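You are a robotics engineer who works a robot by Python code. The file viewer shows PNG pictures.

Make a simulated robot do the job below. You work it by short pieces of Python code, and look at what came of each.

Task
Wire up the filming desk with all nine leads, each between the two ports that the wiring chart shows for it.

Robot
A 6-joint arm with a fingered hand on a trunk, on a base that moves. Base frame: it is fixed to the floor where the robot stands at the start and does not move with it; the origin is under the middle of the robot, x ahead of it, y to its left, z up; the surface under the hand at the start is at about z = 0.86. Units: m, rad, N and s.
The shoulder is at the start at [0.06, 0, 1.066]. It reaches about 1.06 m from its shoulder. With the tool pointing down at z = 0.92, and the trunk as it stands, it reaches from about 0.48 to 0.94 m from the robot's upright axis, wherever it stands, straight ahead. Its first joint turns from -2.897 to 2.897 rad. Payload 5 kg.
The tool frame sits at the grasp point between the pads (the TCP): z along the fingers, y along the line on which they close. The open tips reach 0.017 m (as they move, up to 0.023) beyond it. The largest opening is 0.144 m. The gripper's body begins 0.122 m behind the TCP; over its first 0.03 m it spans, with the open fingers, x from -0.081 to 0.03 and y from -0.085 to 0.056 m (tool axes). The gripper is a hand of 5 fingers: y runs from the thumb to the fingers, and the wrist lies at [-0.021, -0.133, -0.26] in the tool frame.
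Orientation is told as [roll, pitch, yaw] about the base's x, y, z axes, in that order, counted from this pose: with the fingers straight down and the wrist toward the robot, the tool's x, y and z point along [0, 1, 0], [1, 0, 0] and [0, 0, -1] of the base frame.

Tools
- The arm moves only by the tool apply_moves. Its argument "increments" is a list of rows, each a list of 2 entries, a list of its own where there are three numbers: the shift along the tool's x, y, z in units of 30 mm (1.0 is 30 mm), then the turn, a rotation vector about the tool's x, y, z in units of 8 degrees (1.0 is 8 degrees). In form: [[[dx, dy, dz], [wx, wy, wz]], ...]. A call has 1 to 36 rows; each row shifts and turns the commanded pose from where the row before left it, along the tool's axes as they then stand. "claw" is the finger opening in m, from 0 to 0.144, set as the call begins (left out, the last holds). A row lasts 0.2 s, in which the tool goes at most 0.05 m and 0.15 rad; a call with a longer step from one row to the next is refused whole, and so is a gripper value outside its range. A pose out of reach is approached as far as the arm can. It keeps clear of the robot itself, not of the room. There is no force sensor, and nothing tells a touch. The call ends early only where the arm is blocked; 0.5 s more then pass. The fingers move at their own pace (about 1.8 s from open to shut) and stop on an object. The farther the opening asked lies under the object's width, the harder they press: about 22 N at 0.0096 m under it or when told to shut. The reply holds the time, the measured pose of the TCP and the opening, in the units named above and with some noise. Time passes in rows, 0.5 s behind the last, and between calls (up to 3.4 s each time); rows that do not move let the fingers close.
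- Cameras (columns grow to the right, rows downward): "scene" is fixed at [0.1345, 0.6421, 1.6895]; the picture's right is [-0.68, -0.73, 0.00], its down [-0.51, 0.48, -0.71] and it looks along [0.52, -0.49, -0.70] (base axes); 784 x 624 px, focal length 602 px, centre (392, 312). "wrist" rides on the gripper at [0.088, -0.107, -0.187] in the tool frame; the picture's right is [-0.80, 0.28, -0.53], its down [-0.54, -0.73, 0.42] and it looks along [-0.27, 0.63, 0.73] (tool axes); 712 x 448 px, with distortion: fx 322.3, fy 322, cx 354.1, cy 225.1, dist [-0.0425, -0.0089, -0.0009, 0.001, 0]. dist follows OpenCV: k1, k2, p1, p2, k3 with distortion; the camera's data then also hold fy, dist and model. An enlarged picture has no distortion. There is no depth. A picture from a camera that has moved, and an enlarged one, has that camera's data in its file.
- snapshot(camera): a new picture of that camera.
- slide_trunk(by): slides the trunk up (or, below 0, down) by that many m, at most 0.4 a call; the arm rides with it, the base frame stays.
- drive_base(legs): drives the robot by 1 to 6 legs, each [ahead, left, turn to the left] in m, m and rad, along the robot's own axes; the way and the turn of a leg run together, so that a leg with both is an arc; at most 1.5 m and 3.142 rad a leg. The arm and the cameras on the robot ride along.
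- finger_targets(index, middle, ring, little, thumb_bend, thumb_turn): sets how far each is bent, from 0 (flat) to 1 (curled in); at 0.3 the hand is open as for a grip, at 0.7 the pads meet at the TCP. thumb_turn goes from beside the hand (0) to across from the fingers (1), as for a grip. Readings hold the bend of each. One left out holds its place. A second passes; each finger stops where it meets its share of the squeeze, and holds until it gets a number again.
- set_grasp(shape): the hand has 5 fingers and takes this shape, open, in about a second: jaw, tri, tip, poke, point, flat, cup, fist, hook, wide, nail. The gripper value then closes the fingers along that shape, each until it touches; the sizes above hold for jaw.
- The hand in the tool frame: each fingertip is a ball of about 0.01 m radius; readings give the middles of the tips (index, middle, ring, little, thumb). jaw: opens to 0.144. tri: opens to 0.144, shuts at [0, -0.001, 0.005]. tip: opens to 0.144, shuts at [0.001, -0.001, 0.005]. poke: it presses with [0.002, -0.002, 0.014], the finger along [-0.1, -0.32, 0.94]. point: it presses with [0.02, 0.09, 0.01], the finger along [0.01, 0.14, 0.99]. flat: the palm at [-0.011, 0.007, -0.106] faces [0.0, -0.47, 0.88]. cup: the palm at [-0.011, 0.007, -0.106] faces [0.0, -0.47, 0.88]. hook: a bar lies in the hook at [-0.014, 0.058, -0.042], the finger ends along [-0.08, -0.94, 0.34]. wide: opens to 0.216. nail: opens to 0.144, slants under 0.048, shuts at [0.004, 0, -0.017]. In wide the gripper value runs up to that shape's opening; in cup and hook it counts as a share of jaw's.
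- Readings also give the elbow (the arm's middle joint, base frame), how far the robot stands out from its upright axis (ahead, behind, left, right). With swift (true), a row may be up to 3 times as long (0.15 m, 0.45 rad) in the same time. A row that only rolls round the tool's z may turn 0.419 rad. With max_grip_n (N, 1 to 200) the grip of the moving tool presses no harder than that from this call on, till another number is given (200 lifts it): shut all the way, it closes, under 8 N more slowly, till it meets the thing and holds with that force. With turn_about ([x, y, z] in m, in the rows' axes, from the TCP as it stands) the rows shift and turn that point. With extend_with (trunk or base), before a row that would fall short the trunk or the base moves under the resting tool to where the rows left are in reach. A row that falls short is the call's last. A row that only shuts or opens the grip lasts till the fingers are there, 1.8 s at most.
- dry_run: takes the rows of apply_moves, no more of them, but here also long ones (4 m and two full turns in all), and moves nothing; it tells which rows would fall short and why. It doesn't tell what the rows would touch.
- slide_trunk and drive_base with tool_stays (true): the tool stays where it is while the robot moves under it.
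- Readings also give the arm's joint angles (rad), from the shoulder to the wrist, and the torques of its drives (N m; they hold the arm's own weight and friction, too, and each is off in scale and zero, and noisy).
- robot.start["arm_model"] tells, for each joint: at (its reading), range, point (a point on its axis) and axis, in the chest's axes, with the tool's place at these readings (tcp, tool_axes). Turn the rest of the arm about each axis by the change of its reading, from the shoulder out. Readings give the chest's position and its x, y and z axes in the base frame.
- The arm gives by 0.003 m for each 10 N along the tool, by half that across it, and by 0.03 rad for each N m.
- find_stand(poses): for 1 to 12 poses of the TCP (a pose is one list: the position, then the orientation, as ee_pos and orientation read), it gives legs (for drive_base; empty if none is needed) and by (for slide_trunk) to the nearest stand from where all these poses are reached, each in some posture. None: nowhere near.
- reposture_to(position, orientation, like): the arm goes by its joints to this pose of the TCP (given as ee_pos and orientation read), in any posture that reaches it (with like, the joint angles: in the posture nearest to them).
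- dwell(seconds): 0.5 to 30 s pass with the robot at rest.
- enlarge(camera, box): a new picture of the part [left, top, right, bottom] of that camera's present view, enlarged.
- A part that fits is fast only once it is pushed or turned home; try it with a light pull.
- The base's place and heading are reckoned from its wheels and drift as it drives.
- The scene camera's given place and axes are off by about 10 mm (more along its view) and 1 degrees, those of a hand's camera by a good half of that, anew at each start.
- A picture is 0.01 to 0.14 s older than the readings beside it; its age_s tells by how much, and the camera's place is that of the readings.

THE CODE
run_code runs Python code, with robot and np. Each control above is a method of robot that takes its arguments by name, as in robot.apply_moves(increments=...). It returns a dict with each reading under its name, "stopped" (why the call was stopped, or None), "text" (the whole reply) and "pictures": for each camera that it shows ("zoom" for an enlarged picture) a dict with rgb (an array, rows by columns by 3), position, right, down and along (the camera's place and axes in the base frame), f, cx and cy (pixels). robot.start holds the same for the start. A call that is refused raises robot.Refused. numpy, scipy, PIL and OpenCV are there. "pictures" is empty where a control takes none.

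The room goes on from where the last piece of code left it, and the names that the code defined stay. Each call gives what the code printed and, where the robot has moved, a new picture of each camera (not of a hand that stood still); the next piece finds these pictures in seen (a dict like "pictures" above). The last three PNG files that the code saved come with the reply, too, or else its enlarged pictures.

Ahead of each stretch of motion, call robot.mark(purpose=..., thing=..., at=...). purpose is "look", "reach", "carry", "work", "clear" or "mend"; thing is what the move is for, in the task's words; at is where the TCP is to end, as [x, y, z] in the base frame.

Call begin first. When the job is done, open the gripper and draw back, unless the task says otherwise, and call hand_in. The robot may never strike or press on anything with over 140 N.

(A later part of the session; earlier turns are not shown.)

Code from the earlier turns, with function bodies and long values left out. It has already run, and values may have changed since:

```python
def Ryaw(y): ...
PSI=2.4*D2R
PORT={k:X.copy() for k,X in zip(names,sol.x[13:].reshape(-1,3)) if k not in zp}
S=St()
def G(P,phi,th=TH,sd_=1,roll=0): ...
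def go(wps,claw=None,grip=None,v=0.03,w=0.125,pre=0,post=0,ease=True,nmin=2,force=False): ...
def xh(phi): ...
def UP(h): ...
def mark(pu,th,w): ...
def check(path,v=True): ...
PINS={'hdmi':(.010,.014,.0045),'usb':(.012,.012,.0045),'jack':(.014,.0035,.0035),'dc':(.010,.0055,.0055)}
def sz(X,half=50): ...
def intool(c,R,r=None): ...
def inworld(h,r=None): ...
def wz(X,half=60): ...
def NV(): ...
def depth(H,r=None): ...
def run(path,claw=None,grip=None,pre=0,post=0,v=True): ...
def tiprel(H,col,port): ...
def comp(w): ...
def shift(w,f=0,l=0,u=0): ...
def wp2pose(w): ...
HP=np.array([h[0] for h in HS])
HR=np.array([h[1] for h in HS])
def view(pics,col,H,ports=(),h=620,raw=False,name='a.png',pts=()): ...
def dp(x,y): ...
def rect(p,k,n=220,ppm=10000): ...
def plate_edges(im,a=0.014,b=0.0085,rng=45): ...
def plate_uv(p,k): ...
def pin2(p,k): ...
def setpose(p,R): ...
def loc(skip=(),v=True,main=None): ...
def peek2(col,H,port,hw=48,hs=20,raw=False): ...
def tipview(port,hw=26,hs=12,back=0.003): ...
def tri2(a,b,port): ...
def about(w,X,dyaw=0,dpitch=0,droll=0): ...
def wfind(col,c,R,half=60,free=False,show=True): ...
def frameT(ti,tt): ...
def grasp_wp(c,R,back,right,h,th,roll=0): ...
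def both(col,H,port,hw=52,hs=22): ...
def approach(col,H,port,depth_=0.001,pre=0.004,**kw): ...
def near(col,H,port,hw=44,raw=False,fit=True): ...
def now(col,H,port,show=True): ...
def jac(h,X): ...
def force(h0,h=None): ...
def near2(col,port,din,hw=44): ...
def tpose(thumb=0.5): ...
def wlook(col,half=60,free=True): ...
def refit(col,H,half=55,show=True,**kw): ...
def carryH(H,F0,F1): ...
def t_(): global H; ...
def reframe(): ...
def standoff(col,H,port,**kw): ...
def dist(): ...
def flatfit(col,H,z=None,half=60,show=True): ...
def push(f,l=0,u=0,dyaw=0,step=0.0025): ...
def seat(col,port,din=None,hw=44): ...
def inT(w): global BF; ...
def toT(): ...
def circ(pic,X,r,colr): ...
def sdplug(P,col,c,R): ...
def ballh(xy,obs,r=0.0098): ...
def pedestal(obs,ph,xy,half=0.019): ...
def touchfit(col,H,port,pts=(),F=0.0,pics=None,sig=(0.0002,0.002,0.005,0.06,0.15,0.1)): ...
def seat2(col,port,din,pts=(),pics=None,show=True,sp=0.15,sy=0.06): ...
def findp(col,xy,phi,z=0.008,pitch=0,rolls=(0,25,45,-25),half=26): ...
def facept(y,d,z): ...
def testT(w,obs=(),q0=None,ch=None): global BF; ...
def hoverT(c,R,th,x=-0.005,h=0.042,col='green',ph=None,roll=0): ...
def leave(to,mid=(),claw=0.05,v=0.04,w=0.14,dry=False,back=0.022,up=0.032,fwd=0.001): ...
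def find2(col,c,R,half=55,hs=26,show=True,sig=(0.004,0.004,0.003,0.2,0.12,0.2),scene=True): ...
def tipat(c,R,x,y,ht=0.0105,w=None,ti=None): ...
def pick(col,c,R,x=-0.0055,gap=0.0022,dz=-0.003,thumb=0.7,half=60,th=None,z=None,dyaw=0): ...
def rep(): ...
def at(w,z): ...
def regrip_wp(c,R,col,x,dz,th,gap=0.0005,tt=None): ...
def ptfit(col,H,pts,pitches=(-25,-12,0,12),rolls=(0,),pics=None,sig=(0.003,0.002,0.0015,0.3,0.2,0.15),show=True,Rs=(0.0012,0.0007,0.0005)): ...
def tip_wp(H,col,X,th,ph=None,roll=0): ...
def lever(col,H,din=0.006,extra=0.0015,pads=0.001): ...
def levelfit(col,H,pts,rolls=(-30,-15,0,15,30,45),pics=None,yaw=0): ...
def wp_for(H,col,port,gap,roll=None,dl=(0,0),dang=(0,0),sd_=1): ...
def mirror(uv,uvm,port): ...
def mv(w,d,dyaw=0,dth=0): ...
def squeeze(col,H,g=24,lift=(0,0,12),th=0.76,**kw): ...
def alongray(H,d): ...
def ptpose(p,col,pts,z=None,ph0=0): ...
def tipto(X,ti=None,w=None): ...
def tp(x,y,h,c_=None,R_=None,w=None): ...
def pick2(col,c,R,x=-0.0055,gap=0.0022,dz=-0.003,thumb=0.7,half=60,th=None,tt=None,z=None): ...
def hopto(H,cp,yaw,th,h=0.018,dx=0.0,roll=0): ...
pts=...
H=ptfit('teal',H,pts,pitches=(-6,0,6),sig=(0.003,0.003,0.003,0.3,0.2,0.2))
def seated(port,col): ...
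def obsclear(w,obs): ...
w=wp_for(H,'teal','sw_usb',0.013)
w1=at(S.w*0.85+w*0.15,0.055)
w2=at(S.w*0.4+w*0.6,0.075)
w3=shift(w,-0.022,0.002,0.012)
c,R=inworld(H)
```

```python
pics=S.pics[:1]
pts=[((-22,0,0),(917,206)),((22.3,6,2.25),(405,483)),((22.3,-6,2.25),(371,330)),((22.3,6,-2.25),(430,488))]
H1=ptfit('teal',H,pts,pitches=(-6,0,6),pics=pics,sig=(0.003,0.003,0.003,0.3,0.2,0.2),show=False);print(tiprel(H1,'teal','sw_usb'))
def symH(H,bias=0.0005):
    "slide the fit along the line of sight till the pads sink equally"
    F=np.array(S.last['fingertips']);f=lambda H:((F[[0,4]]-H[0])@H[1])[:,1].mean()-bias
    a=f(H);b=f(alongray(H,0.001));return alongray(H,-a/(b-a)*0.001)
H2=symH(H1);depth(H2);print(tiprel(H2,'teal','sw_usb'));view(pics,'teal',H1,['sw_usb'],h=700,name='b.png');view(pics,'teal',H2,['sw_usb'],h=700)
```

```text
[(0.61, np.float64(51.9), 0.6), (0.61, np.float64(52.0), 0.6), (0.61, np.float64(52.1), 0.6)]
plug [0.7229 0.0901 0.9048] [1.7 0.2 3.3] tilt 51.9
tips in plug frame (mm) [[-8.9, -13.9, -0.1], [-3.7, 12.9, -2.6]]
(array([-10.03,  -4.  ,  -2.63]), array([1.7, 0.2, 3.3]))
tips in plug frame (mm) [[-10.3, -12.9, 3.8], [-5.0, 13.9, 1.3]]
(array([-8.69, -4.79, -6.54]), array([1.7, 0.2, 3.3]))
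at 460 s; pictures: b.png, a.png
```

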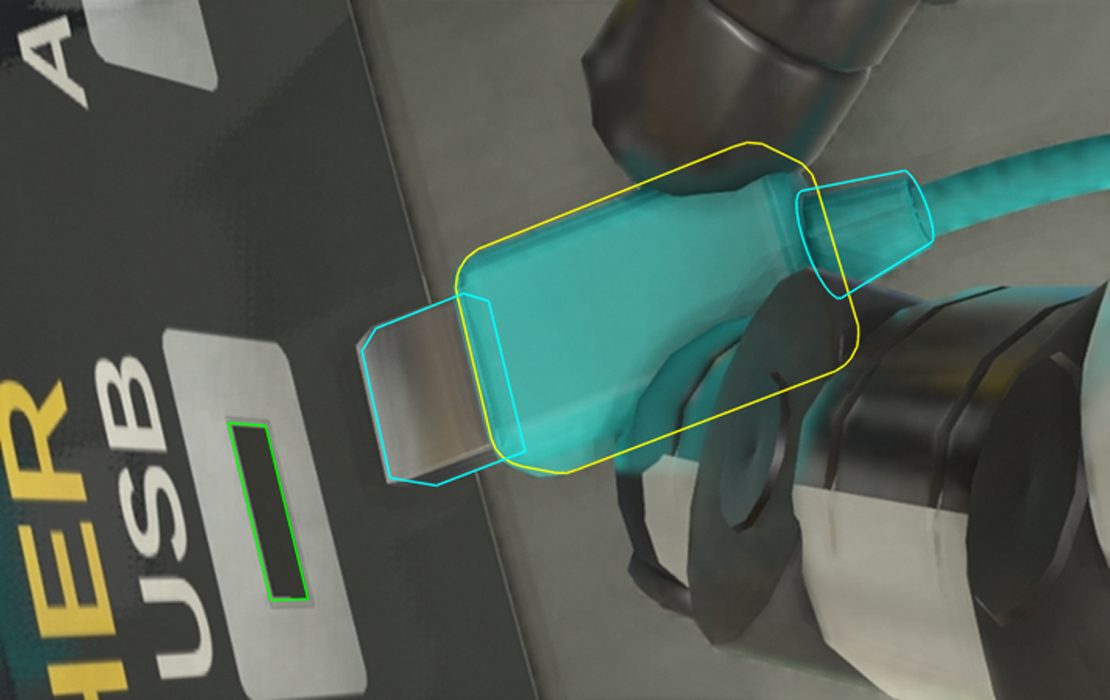

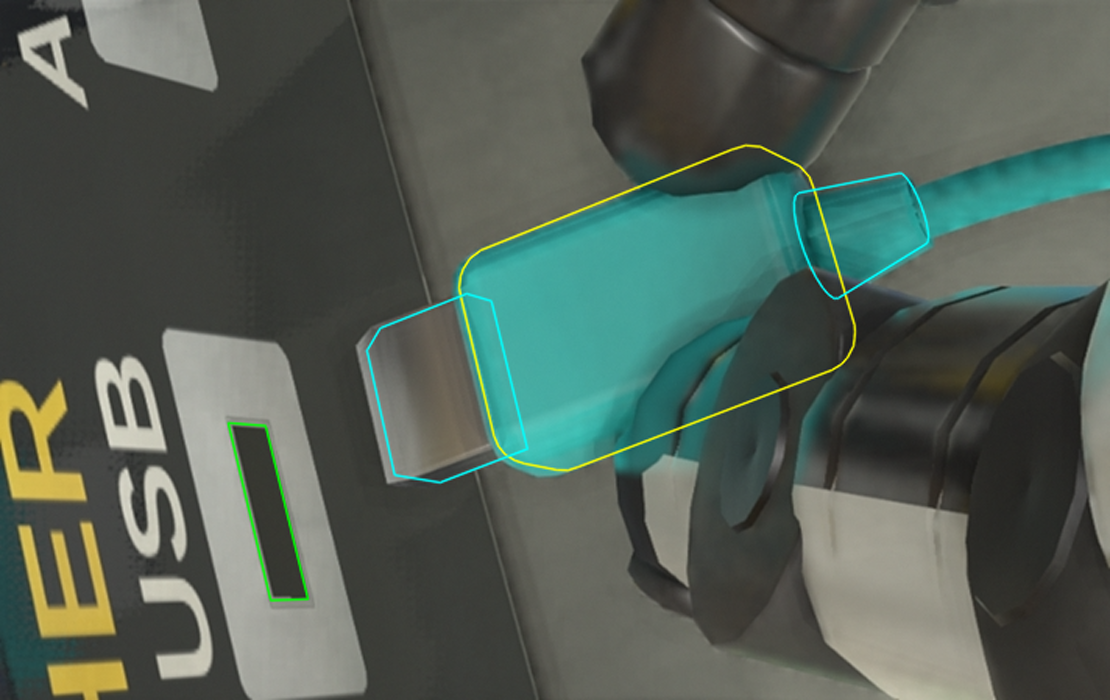

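```python
PINS['usb']=(0.0101,0.012,0.0045);H=alongray(H1,0.0014);print(tiprel(H,'teal','sw_usb'))
mark('work',S.thing,wp_for(H,'teal','sw_usb',-0.01))
r=approach('teal',H,'sw_usb',0.001);h1=S.last;near('teal',H,'sw_usb')
```

```text
(array([-10.18,  -3.74,  -1.33]), array([1.7, 0.2, 3.3]))
rows 4 clear rack/shelf/chart/table [0.016 0.049 0.058 0.019] [(3, 1), (3, 18), (3, 18), (0, 13)] lim 0.50 q6 1.35 dq 0.05 err 0.0000 [-0.18  0.16  1.6  -1.15  1.35  2.5 ]
t 461.7 err mm [ 2.  -2.2 -0.8] mrad [-0. -0. -2.] w 0.0139 tq [-0.38, -20.61, 0.66, -17.68, -2.62, -0.92, -0.35]
port not found in wrist
rigid tip F,L,U [ 0.25  0.62 -0.49] [ 2.3  0.2 -0.1] lag [ 1.8 -2.5 -0.7] [0.0073, 0.0065, 0.0031] [-0.0073, -0.0166, 0.0056]
at 462 s; pictures: scene, wrist, a.png
```

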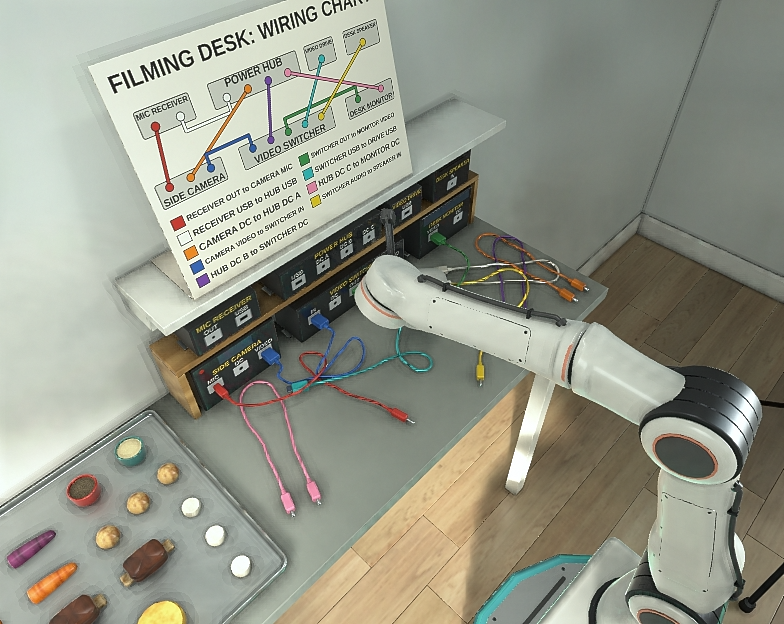

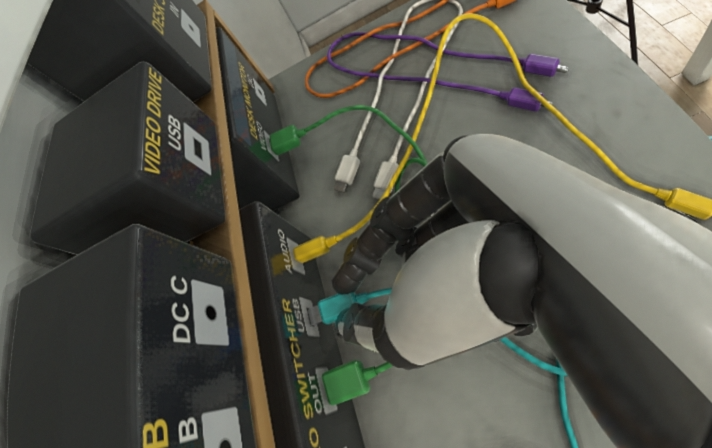

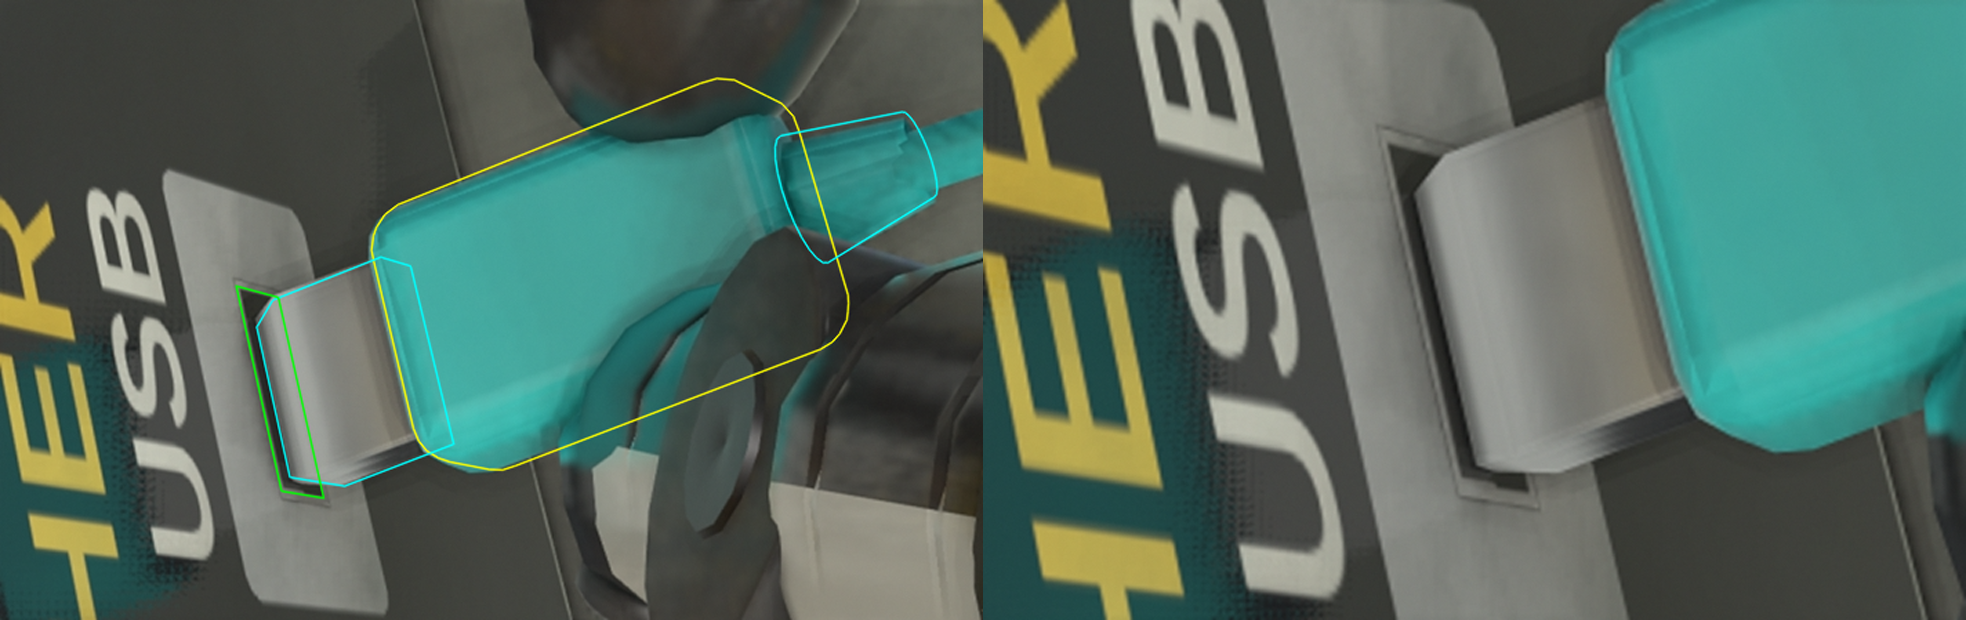

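```python
r=push(0.007,l=-0.0002,u=0.0003);near('teal',H,'sw_usb')
```

```text
t 462.5 err mm [-0.3 -2.7  0.3] mrad [ 1.  1. -2.] w 0.0138 tq [-1.29, -21.48, 1.08, -18.98, -3.0, -2.15, -0.21]
force F,L,U [4.7 0.6 1.4] [-0.1 -0.5  0.4  0.6 -0.  -0.1  0.1]
port not found in wrist
rigid tip F,L,U [ 5.2  -0.23  1.19] [2.2 0.3 0. ] lag [-0.3 -3.1  0.7] [0.0098, 0.0085, 0.0031] [-0.0086, -0.0148, 0.004]
at 463 s; pictures: scene, wrist, a.png
```

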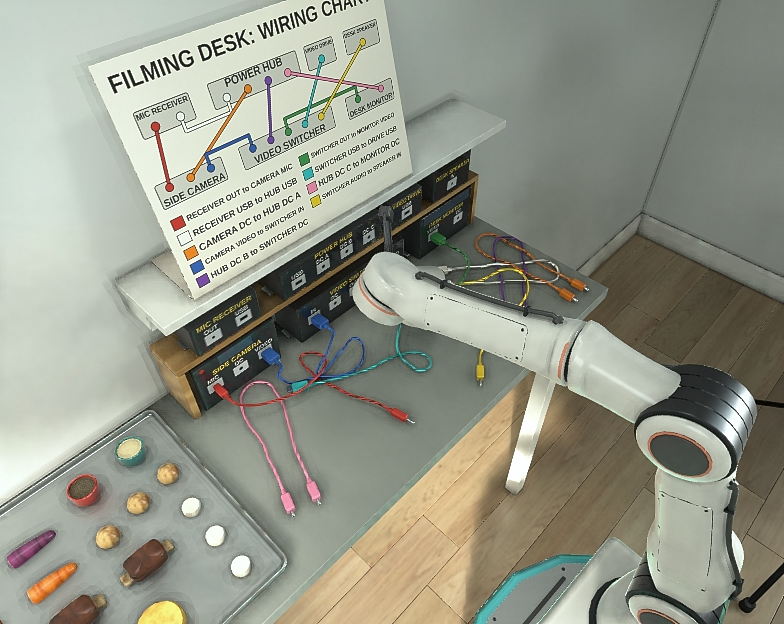

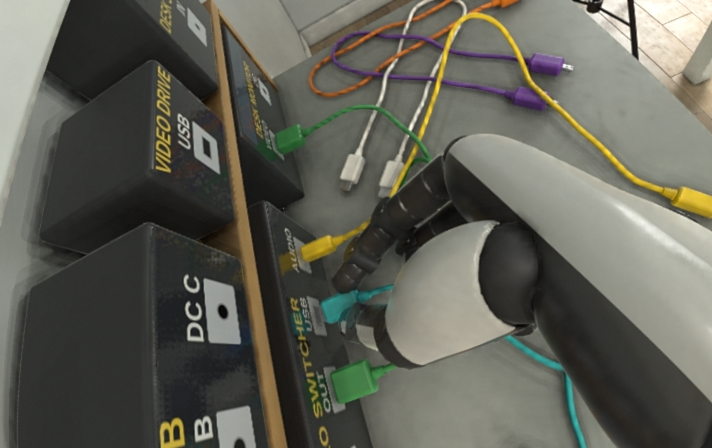

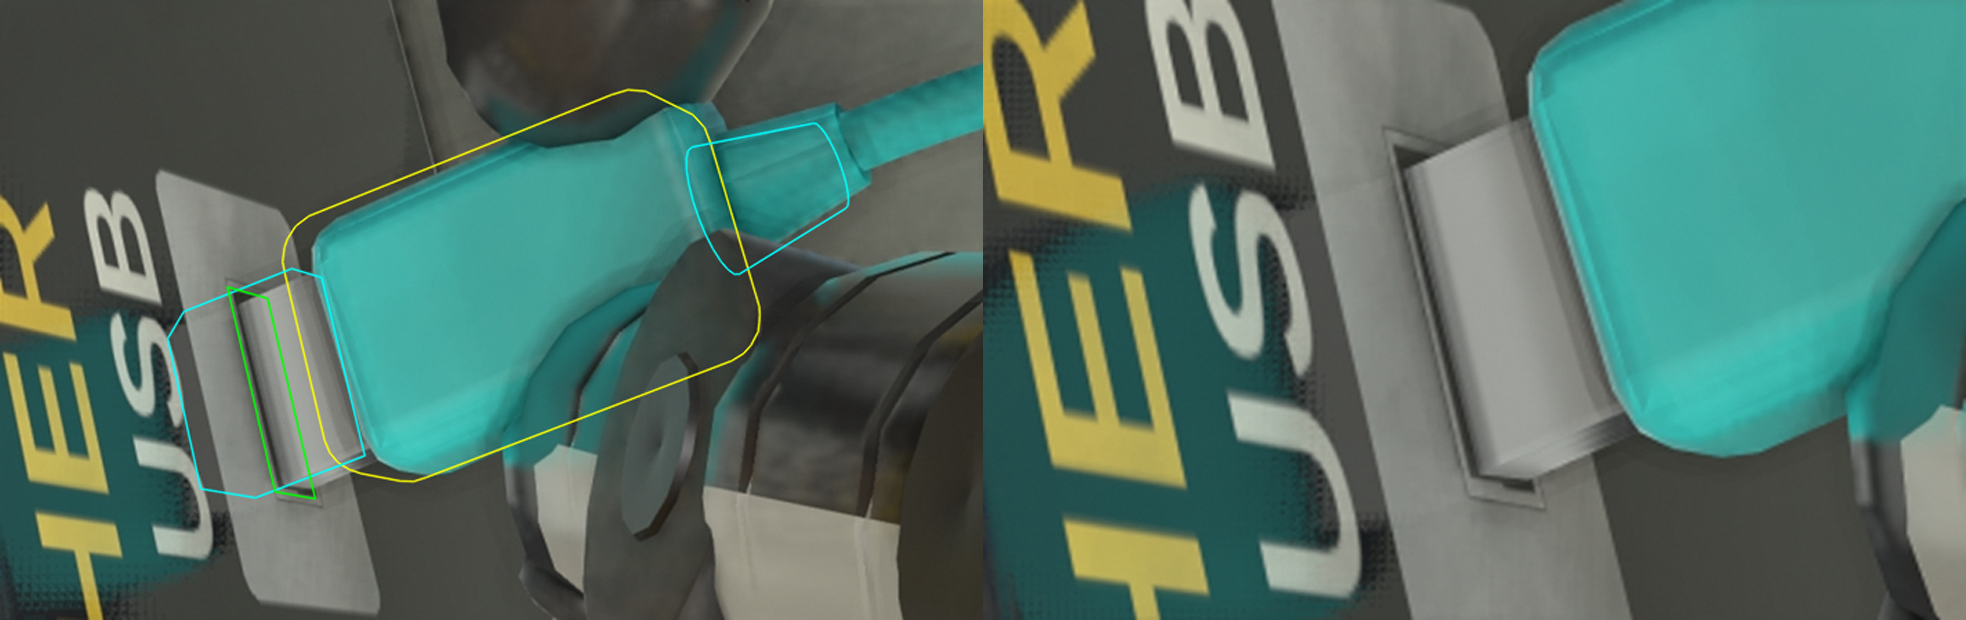

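```python
Hs=seat('teal','sw_usb');view(S.pics,'teal',Hs,['sw_usb'],raw=True);Hs=seat2('teal','sw_usb',0.0035,pics=S.pics[:1]);print(S.last['fingertips'],dist())
```

```text
in by 3.8 of 10.1 L,U [-0.08 -0.04] yaw -0.3 pitch -0.1 score 0.74 lag [-0.3 -3.1  0.7]
tips in plug frame (mm) [[-6.8, -17.5, 0.9], [-4.5, 11.9, -3.0]]
[(0.75, [3.2, -4.8, -0.3]), (0.68, [2.0, -4.2, -0.2]), (0.66, [2.3, -0.9, -0.3]), (0.62, [2.1, 0.3, -0.3]), (0.64, [1.5, 2.5, -0.3])]
tip [ 3.95 -0.03  0.33] yaw 0.8 pitch -4.8 roll -0.3 mid L,U [-0.3 -1.7]
tips in plug frame (mm) [[-7.1, -17.0, 3.1], [-4.6, 12.3, -1.0]]
[[0.0098, 0.0085, 0.0031], [-0.0127, -0.0096, -0.0824], [-0.035, -0.0127, -0.0878], [-0.051, -0.0132, -0.0949], [-0.0086, -0.0148, 0.004]] 29.7
at 463 s; pictures: a.png
```

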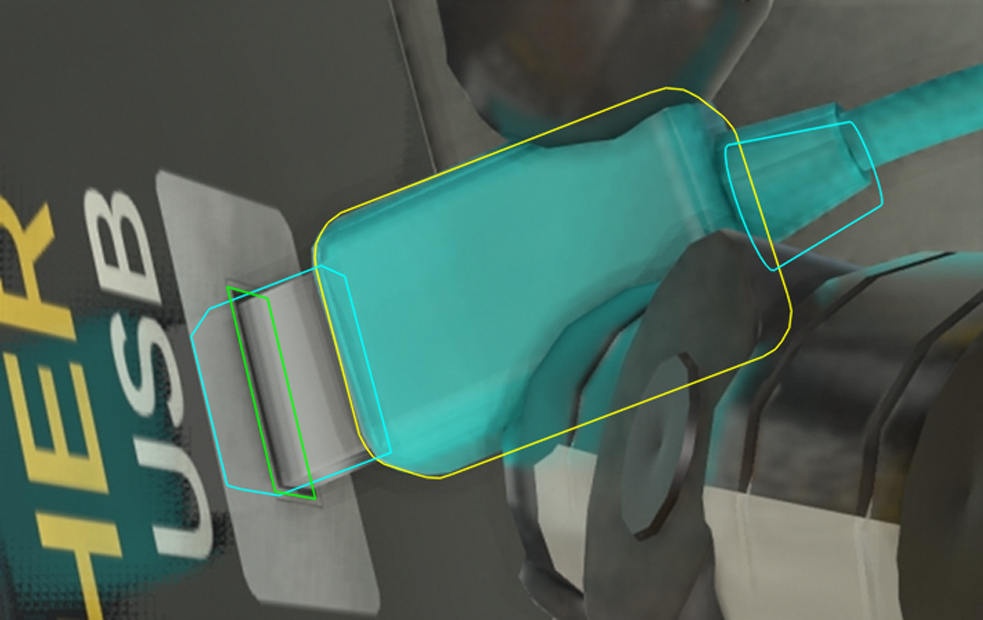

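```python
r=push(0.007,l=0.0024,u=-0.0004,dyaw=-1);print(r['fingertips'][0],r['fingertips'][4],dist());Hs=seat('teal','sw_usb')
```

```text
t 463.4 err mm [-0.6 -3.8  0.3] mrad [-4. -0. -5.] w 0.012 tq [0.13, -20.81, 1.02, -19.13, -3.16, -2.58, -0.21]
force F,L,U [ 7.7 -1.1  0.3] [ 0.4 -0.9  0.4  0.4  0.1 -0.1  0. ]
[0.0088, 0.0087, 0.0026] [-0.0091, -0.0111, 0.0028] 26.7
in by 7.0 of 10.1 L,U [-0.15 -0.  ] yaw 0.9 pitch 0.0 score 0.48 lag [ 0.7 -2.2  1.2]
tips in plug frame (mm) [[-3.5, -13.0, 0.6], [-2.0, 13.2, -4.1]]
at 464 s; pictures: scene, wrist, a.png
```

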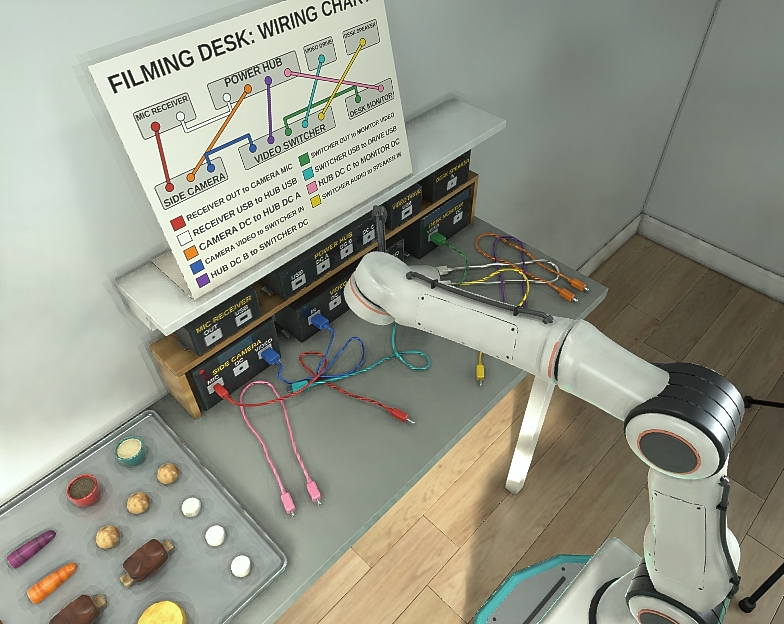

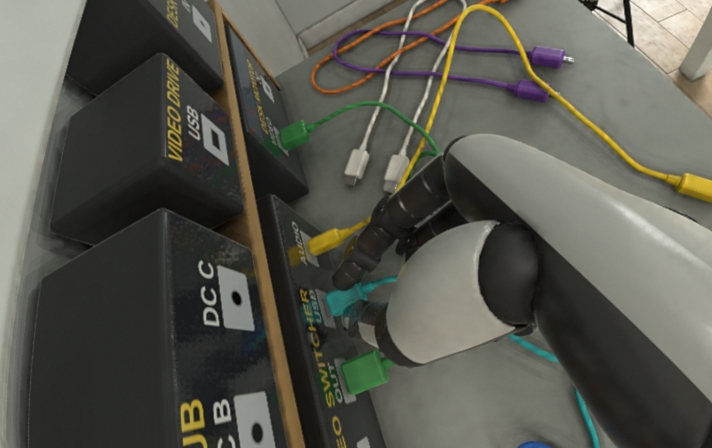

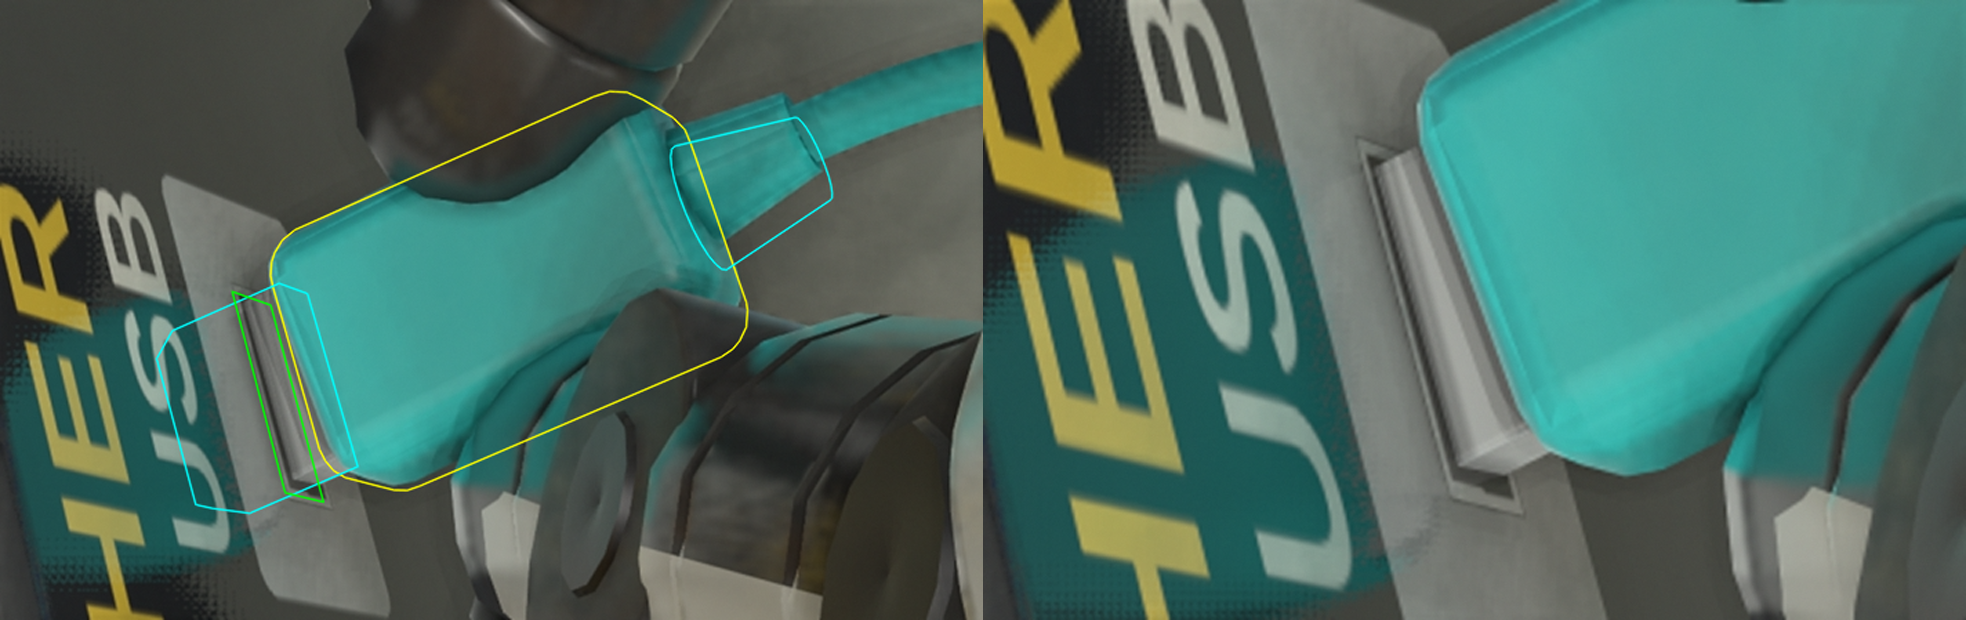

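```python
w0=S.w.copy();path=[shift(w0,0.0,0.002,0),shift(w0,0.001,0.0032,0),shift(w0,0.003,0.0036,0),shift(w0,0.0045,0.0036,0)]
r=run(path);print(force(h1),r['fingertips'][0],r['fingertips'][4],dist());Hs=seat('teal','sw_usb')
```

```text
t 465.2 err mm [-3.8 -3.7  0.3] mrad [-4. -1. -7.] w 0.0137 tq [-2.3, -19.58, 0.41, -19.55, -2.69, -3.34, -0.42]
(array([10.7,  2.1, -0.7]), array([ 0.3, -0.6, -0.3,  0.2,  0.1, -0.1, -0. ])) [0.0094, 0.0111, 0.0037] [-0.0091, -0.0111, 0.0028] 28.9
in by 7.2 of 10.1 L,U [-0.17 -0.  ] yaw -1.8 pitch -0.0 score 0.47 lag [-2.5 -3.5  0.9]
tips in plug frame (mm) [[-1.8, -14.4, -0.9], [-1.4, 14.3, -4.4]]
at 465 s; pictures: scene, wrist, a.png
```

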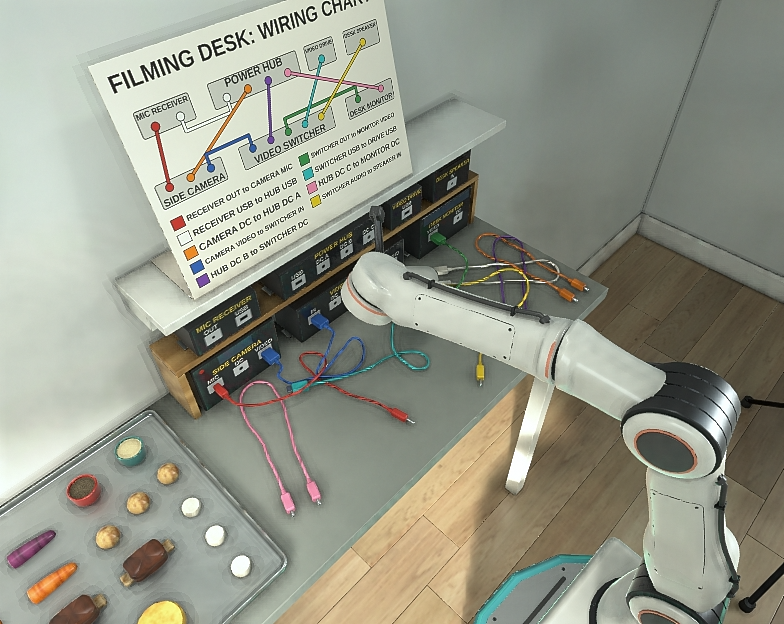

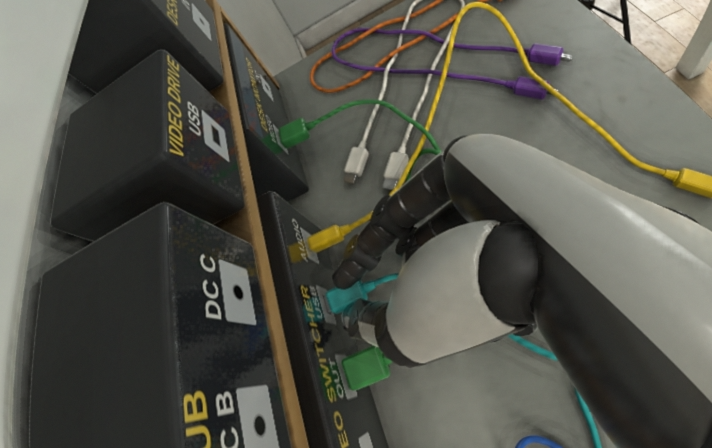

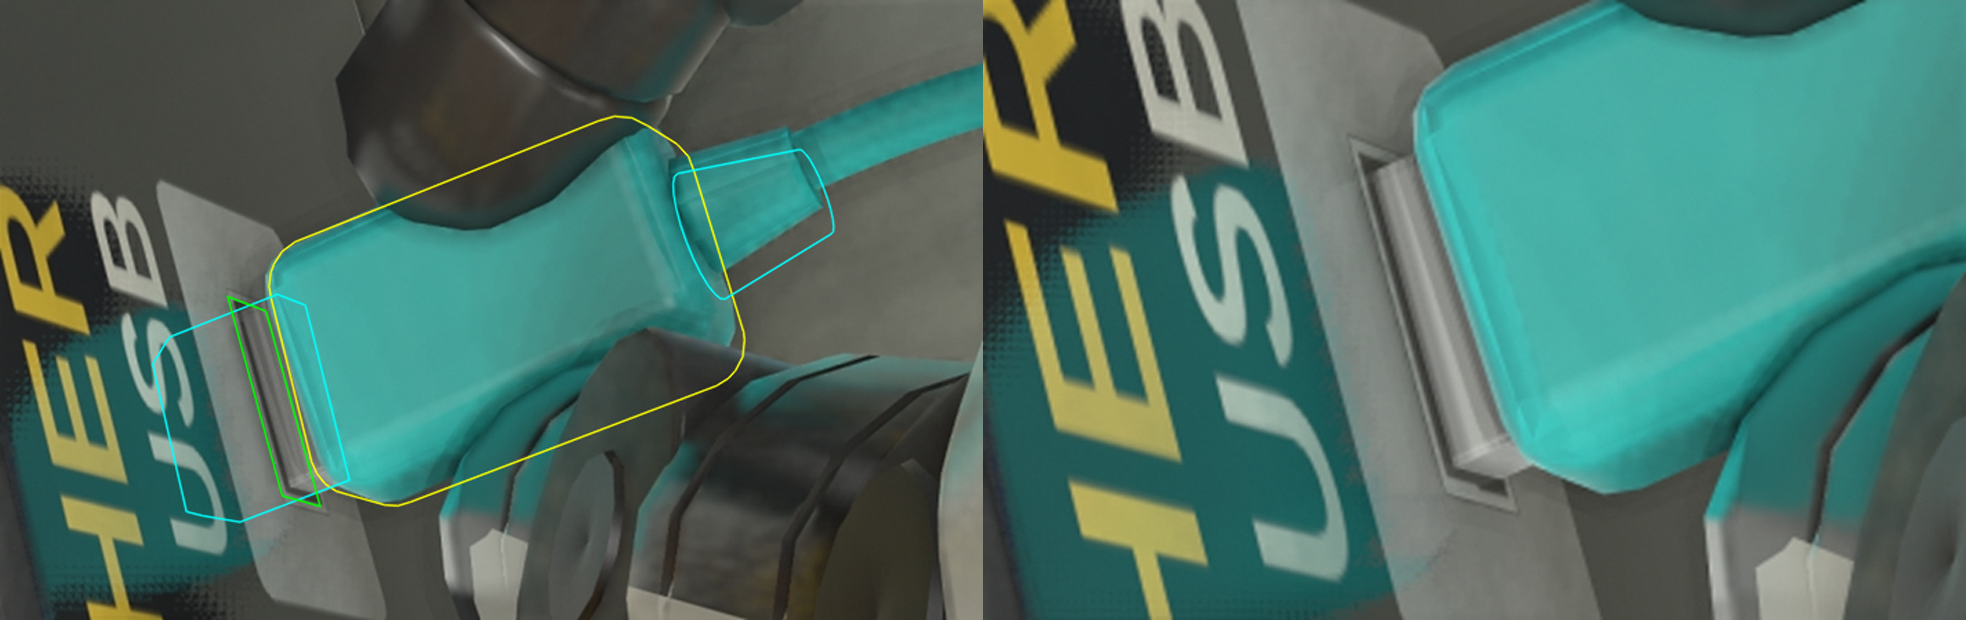

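```python
print(S.last['text'][:900]);cS=PORT['sw_usb']+(0.0072-0.0241)*NV();obs=[seated('sw_out','green'),seated('sw_aud','yellow')]
F_=S.last['fingertips'];ti_=np.array([0.009,0.0128,0.0055]);tt_=np.array([0,-0.0145,0.004]);frameT(ti_,tt_);HP[0]=ti_;HP[1]=tt_;HP[2]=ti_+[0,0.015,-0.014];HP[5]=tt_+[0,-0.018,-0.027];print(S.w)
for ph,th,ro in((2.4,50,0),(-4,50,-3),(-8,50,-6)):
    w=G(cS-0.0085*NV(),ph,th,1,ro);wf=shift(w,0.006);check([wf]*3);p,R=wp2pose(w);print(obsclear(wf,obs),((p+np.array([ti_,tt_])@R.T-cS)@Ryaw(PSI)*1000).round(1).tolist())
```

```text
t: 465.2
ee_pos: [0.7339, 0.0954, 0.906]
orientation: [0.852, 0.397, -2.035]
gripper_width: 0.0137
shape: fingers
bend: [0.7, 1.0, 1.0, 1.0, 0.69, 1.0]
fingertips: [[0.0094, 0.0111, 0.0037], [-0.0127, -0.0096, -0.0824], [-0.035, -0.0127, -0.0878], [-0.051, -0.0132, -0.0949], [-0.0091, -0.0111, 0.0028]]
joint angles: [-0.192, 0.216, 0.0, 1.527, -1.169, 1.395, 2.505]
joint torques: [-2.3, -19.58, 0.41, -19.55, -2.69, -3.34, -0.42]
elbow: [0.1745, 0.1702, 1.1321]
joints allow a turn about the tool's z of: [1.571, -1.745]
trunk travel left (down, up): [-0.205, 0.385]
robot x, y, heading: [0.0013, 0.1493, -0.004]
stands out: [0.757, 0.319, 0.319, 0.319]
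chest position: [0.0008, 0.1474, 0.7956]
chest axes: [[1.0, -0.0023, -0.0001], [0.0023, 1.0, -0.0004], [0.0001, 0.0004, 1.0]]
[  0.7439   0.0968   0.9062 -11.7647  52.4256   1.      10.6389]
rows 3 clear rack/shelf/chart/table [0.007 0.04  0.049 0.025] [(0, 1), (0, 18), (0, 18), (0, 13)] lim 0.63 q6 1.21 dq 0.18 err 0.0000 [-0.18  0.13  1.67 -1.23  1.21  2.37]
[('green', 0.0021, 5), ('yellow', 0.0025, 9)] [[-8.5, -14.4, 0.0], [-8.5, 14.4, 0.0]]
rows 3 clear rack/shelf/chart/table [0.005 0.027 0.036 0.025] [(0, 1), (0, 18), (0, 18), (0, 13)] lim 0.59 q6 1.38 dq 0.18 err 0.0000 [-0.23  0.2   1.61 -1.35  1.38  2.41]
[('green', -0.002, 5), ('yellow', 0.0105, 9)] [[-10.1, -14.3, 0.8], [-6.9, 14.3, -0.8]]
rows 3 clear rack/shelf/chart/table [0.004 0.016 0.025 0.026] [(0, 1), (0, 18), (0, 18), (0, 13)] lim 0.58 q6 1.51 dq 0.27 err 0.0000 [-0.26  0.25  1.56 -1.44  1.51  2.42]
[('green', -0.005, 5), ('yellow', 0.0159, 2)] [[-11.1, -14.1, 1.5], [-5.9, 14.1, -1.5]]
at 465 s; pictures: none, as the robot has not moved
```

```python
w=G(cS-0.009*NV()+UP(0.0003),1.0,50,1,0);w=shift(w,-0.0015,0.0022,0.0005);mark('mend',S.thing,w);w0=S.w.copy()
wa=shift(w0,-0.004,-0.001);path=[wa,wa,wa*0.7+w*0.3,wa*0.3+w*0.7,w];check(path)
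r=run(path,claw=0.024);print(r['fingertips'][0],r['fingertips'][4],r['text'].split('\n')[4]);loc(main='sw_usb');Hs=intool(cS,Ryaw(PSI));depth(Hs);view([wz(cS,50)],'teal',Hs,['sw_usb'])
```

```text
rows 5 clear rack/shelf/chart/table [0.001 0.034 0.043 0.019] [(0, 1), (0, 18), (0, 18), (0, 13)] lim 0.50 q6 1.25 dq 0.06 err 0.0000 [-0.19  0.12  1.68 -1.25  1.25  2.38]
t 466.7 err mm [ 2.2 -2.1 -0.7] mrad [-3. -1. -0.] w 0.0238 tq [-0.3, -20.11, 0.66, -17.89, -2.79, -0.95, -0.38]
[-0.0001, 0.0232, 0.0057] [0.0025, -0.0278, 0.0051] shape: tip
loc d [ 0.3 -0.4 -0.1] [7. 1. 2.] +- [0.1 0.1 0.2] {'sw_out': 0.01, 'sw_usb': 0.01, 'sw_aud': 0.05, 'hub_b': 0.15, 'hub_c': 0.01, 'drv_usb': 0.04, 'spk_in': 0.04, 'mon_vid': 0.04}
tips in plug frame (mm) [[-16.4, -21.6, -9.1], [-2.0, 25.6, 4.0]]
at 467 s; pictures: scene, wrist, a.png
```

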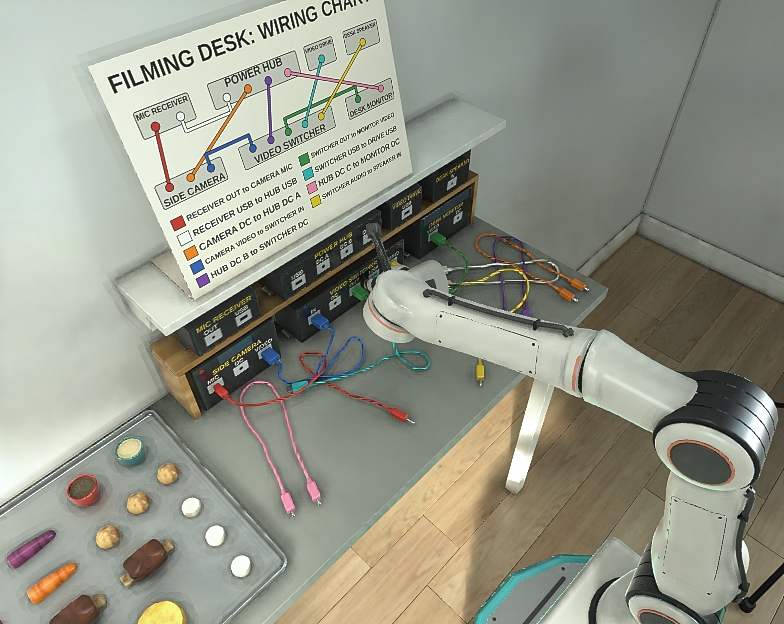

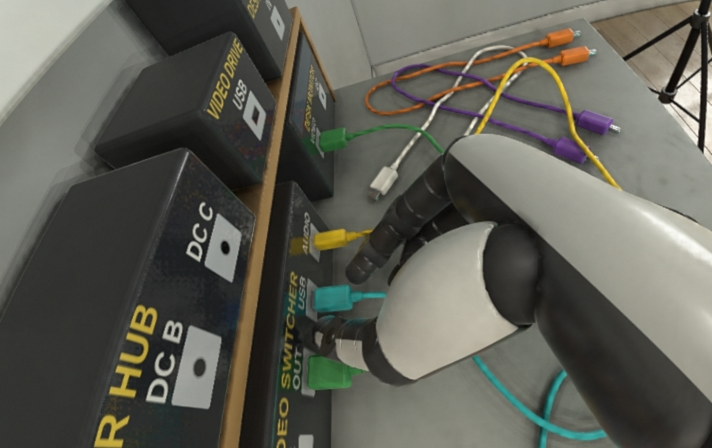

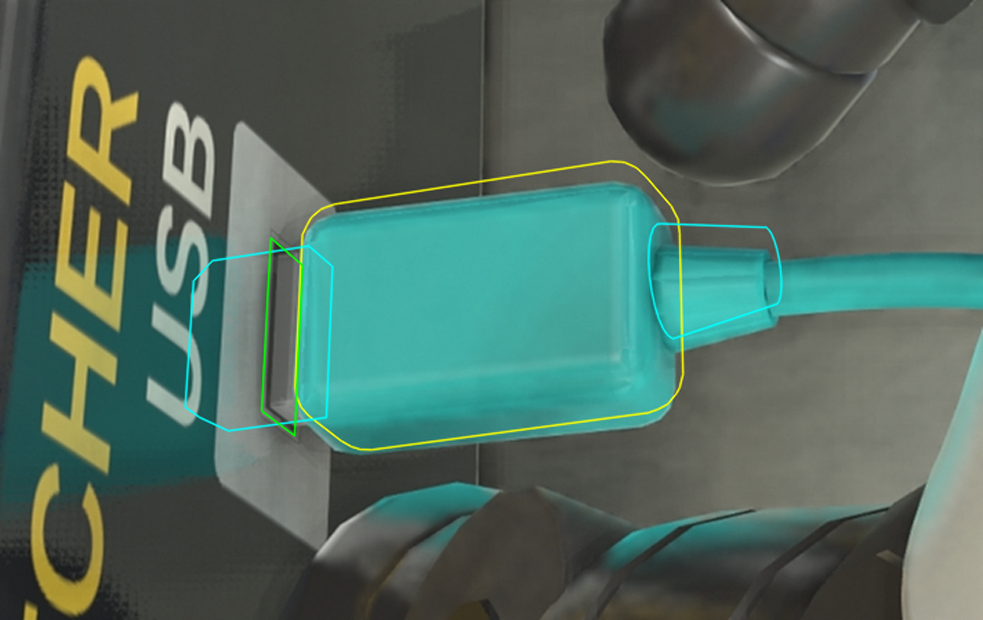

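```python
ti_=np.array([0.0005,0.0125,0.0057]);tt_=np.array([0.001,-0.0150,0.0045]);frameT(ti_,tt_);HP[0]=ti_;HP[1]=tt_;HP[2]=ti_+[0,0.015,-0.014];HP[5]=tt_+[0,-0.018,-0.027];print(S.w,S.last['fingertips'])
for ph,th,ro in((2.4,50,0),(-2,48,0),(-4,46,3),(-4,44,0),(-8,44,3)):
    w=G(cS-0.0085*NV(),ph,th,1,ro);wf=shift(w,0.006);check([wf]*3);p,R=wp2pose(w);print((ph,th,ro),obsclear(wf,obs),((p+np.array([ti_,tt_])@R.T-cS)@Ryaw(PSI)*1000).round(1).tolist())
```

```text
[  0.7272   0.0978   0.9053 -11.9126  49.2903   1.      14.4292] [[-0.0001, 0.0232, 0.0057], [-0.0124, -0.0054, -0.0674], [-0.0362, -0.0098, -0.0772], [-0.0516, -0.0124, -0.0878], [0.0025, -0.0278, 0.0051]]
rows 3 clear rack/shelf/chart/table [0.007 0.058 0.067 0.034] [(0, 1), (0, 18), (0, 18), (0, 14)] lim 0.63 q6 1.03 dq 0.21 err 0.0000 [-0.18  0.06  1.83 -1.45  1.03  2.37]
(2.4, 50, 0) [('green', 0.0011, 5), ('yellow', 0.0065, 9)] [[-8.5, -13.8, 0.0], [-8.5, 13.8, 0.0]]
rows 3 clear rack/shelf/chart/table [0.006 0.041 0.05  0.037] [(0, 1), (0, 18), (0, 18), (0, 14)] lim 0.69 q6 1.17 dq 0.19 err 0.0000 [-0.2   0.11  1.76 -1.44  1.17  2.31]
(-2, 48, 0) [('green', -0.001, 5), ('yellow', 0.0092, 9)] [[-9.6, -13.7, 0.0], [-7.4, 13.7, 0.0]]
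rows 3 clear rack/shelf/chart/table [0.005 0.03  0.039 0.039] [(0, 1), (0, 18), (0, 18), (0, 13)] lim 0.76 q6 1.21 dq 0.14 err 0.0000 [-0.19  0.13  1.7  -1.36  1.21  2.24]
(-4, 46, 3) [('green', 0.0001, 5), ('yellow', 0.0087, 9)] [[-10.0, -13.7, -0.7], [-7.0, 13.7, 0.7]]
rows 3 clear rack/shelf/chart/table [0.005 0.022 0.031 0.043] [(0, 1), (0, 18), (0, 18), (0, 14)] lim 0.82 q6 1.27 dq 0.20 err 0.0000 [-0.21  0.15  1.67 -1.4   1.27  2.18]
(-4, 44, 0) [('green', -0.0014, 5), ('yellow', 0.0115, 2)] [[-10.0, -13.7, 0.0], [-7.0, 13.7, 0.0]]
rows 3 clear rack/shelf/chart/table [0.004 0.015 0.024 0.042] [(0, 1), (0, 18), (0, 18), (0, 13)] lim 0.82 q6 1.34 dq 0.20 err 0.0000 [-0.21  0.18  1.62 -1.37  1.34  2.19]
(-8, 44, 3) [('green', -0.0009, 5), ('yellow', 0.0117, 9)] [[-11.0, -13.5, -0.7], [-6.0, 13.5, 0.7]]
at 467 s; pictures: none, as the robot has not moved
```

```python
w=comp(G(cS-0.0088*NV()+xh(92)*0.0004,-2,48,1,2));w0=S.w.copy();path=[w0+(w-w0)*f for f in(0.4,0.8,1)];check(path)
r=run(path);r=run([S.w],claw=0.0,grip=30);print(r['fingertips'][0],r['fingertips'][4],dist(),force(h1)[0]);Hs=seat('teal','sw_usb')
```

```text
rows 3 clear rack/shelf/chart/table [0.014 0.045 0.054 0.03 ] [(0, 1), (0, 18), (0, 18), (0, 13)] lim 0.66 q6 1.16 dq 0.06 err 0.0000 [-0.2   0.08  1.78 -1.41  1.16  2.31]
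t 467.7 err mm [ 1.9 -1.8 -1.6] mrad [-3. -0.  2.] w 0.0236 tq [-0.07, -19.63, 0.47, -17.99, -2.8, -0.73, -0.3]
t 469.0 err mm [ 2.2 -2.1 -1.8] mrad [-2. -1. -0.] w 0.0106 tq [-0.86, -19.66, 0.71, -17.53, -2.84, -0.73, -0.35]
[0.0011, 0.0139, 0.0058] [-0.0001, -0.0172, 0.004] 31.2 [ 0.1 -0.5 -0.1]
in by 7.6 of 10.1 L,U [-0.59 -0.04] yaw -5.0 pitch -0.3 score 0.64 lag [ 2.3 -2.7 -1. ]
tips in plug frame (mm) [[-8.7, -17.2, -0.1], [-10.4, 13.9, -0.1]]
at 469 s; pictures: scene, wrist, a.png
```

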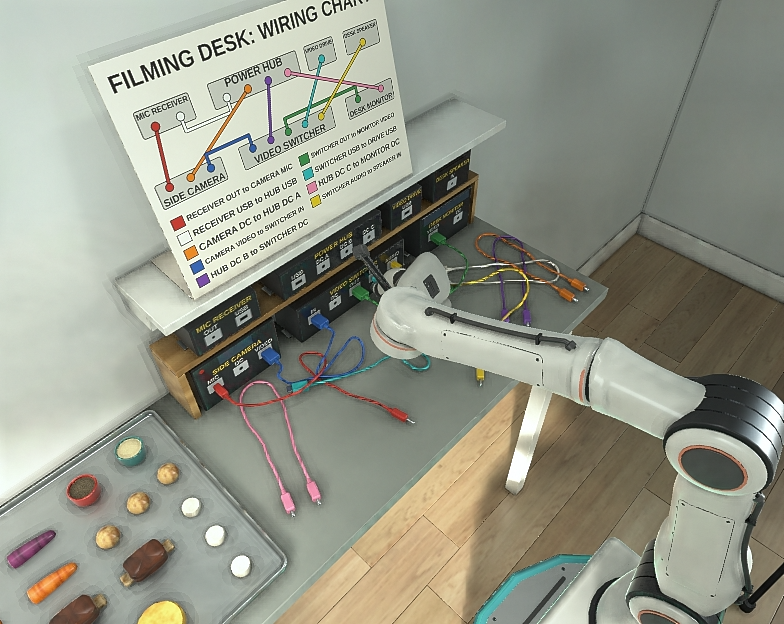

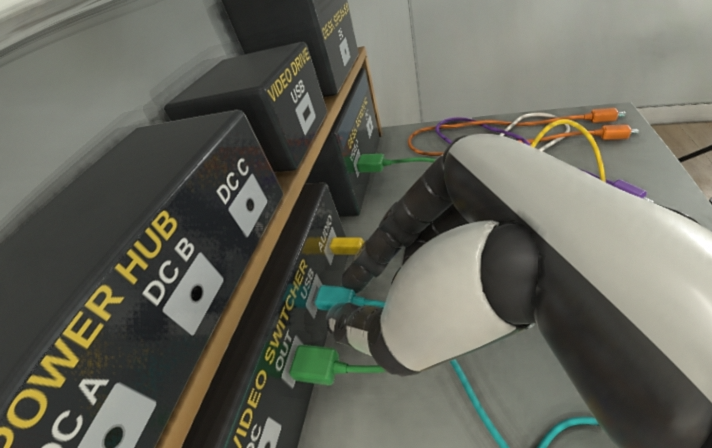

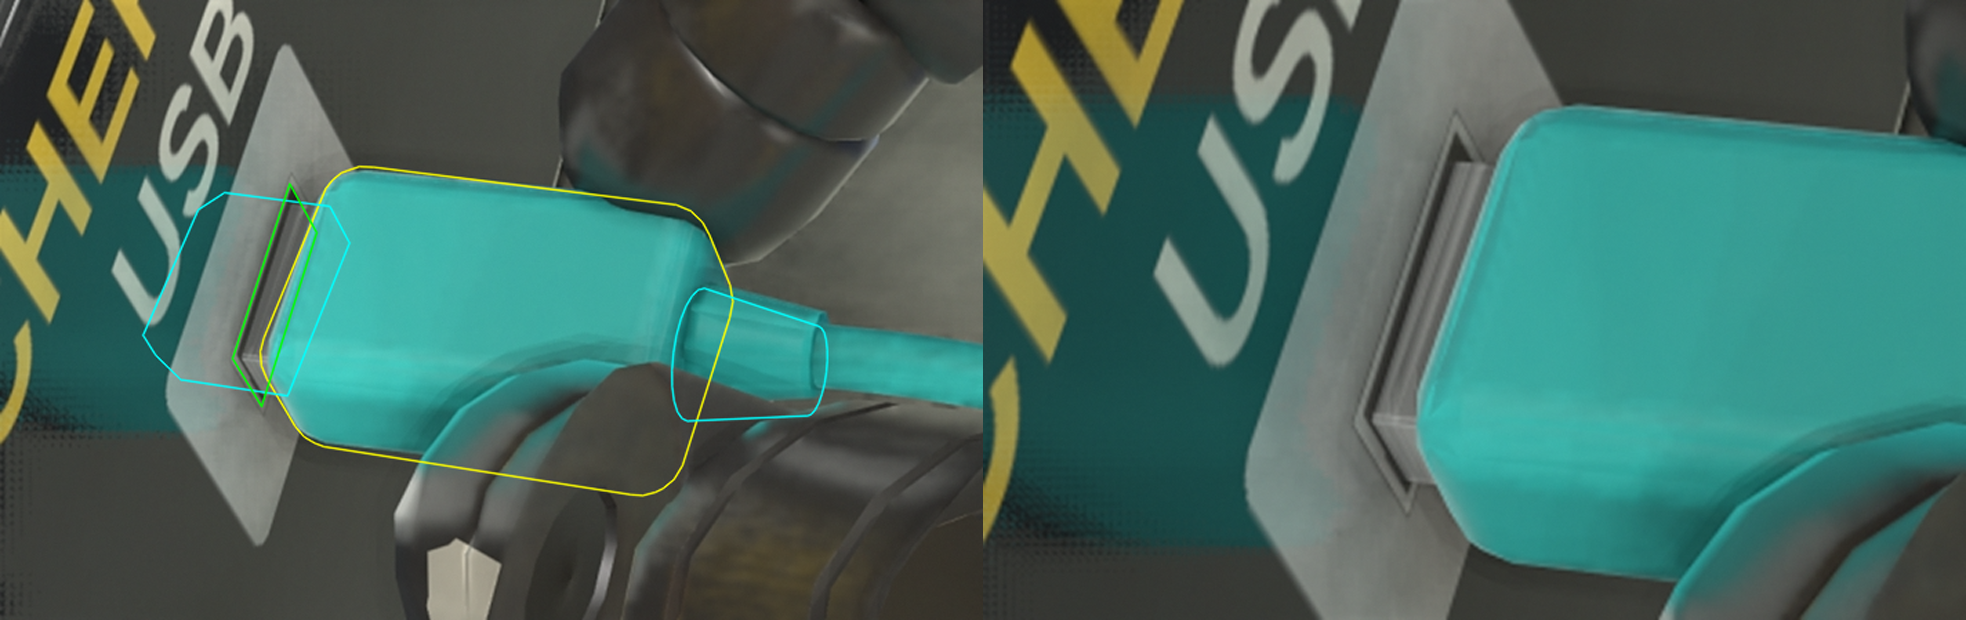

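```python
mark('work',S.thing,shift(S.w,0.004));h1=S.last
r=push(0.0105,l=-0.0003,u=0.0006,step=0.003);print(r['fingertips'][0],r['fingertips'][4],dist());Hs=seat('teal','sw_usb')
```

```text
t 470.0 err mm [-3.9 -2.1 -0.7] mrad [ 1.  3. -8.] w 0.0106 tq [-2.35, -18.0, 0.42, -21.28, -3.82, -3.22, 0.02]
force F,L,U [13.8  0.3  0.5] [-0.2  0.4 -0.3 -0.3 -0.   0.   0. ]
[0.0011, 0.0139, 0.0058] [-0.0018, -0.0167, 0.0039] 30.8
in by 9.7 of 10.1 L,U [-0.9   0.07] yaw -4.3 pitch -0.1 score 0.63 lag [-4.3 -2.9  0.3]
tips in plug frame (mm) [[-7.1, -16.9, 1.6], [-9.5, 13.8, 0.5]]
at 470 s; pictures: scene, wrist, a.png
```

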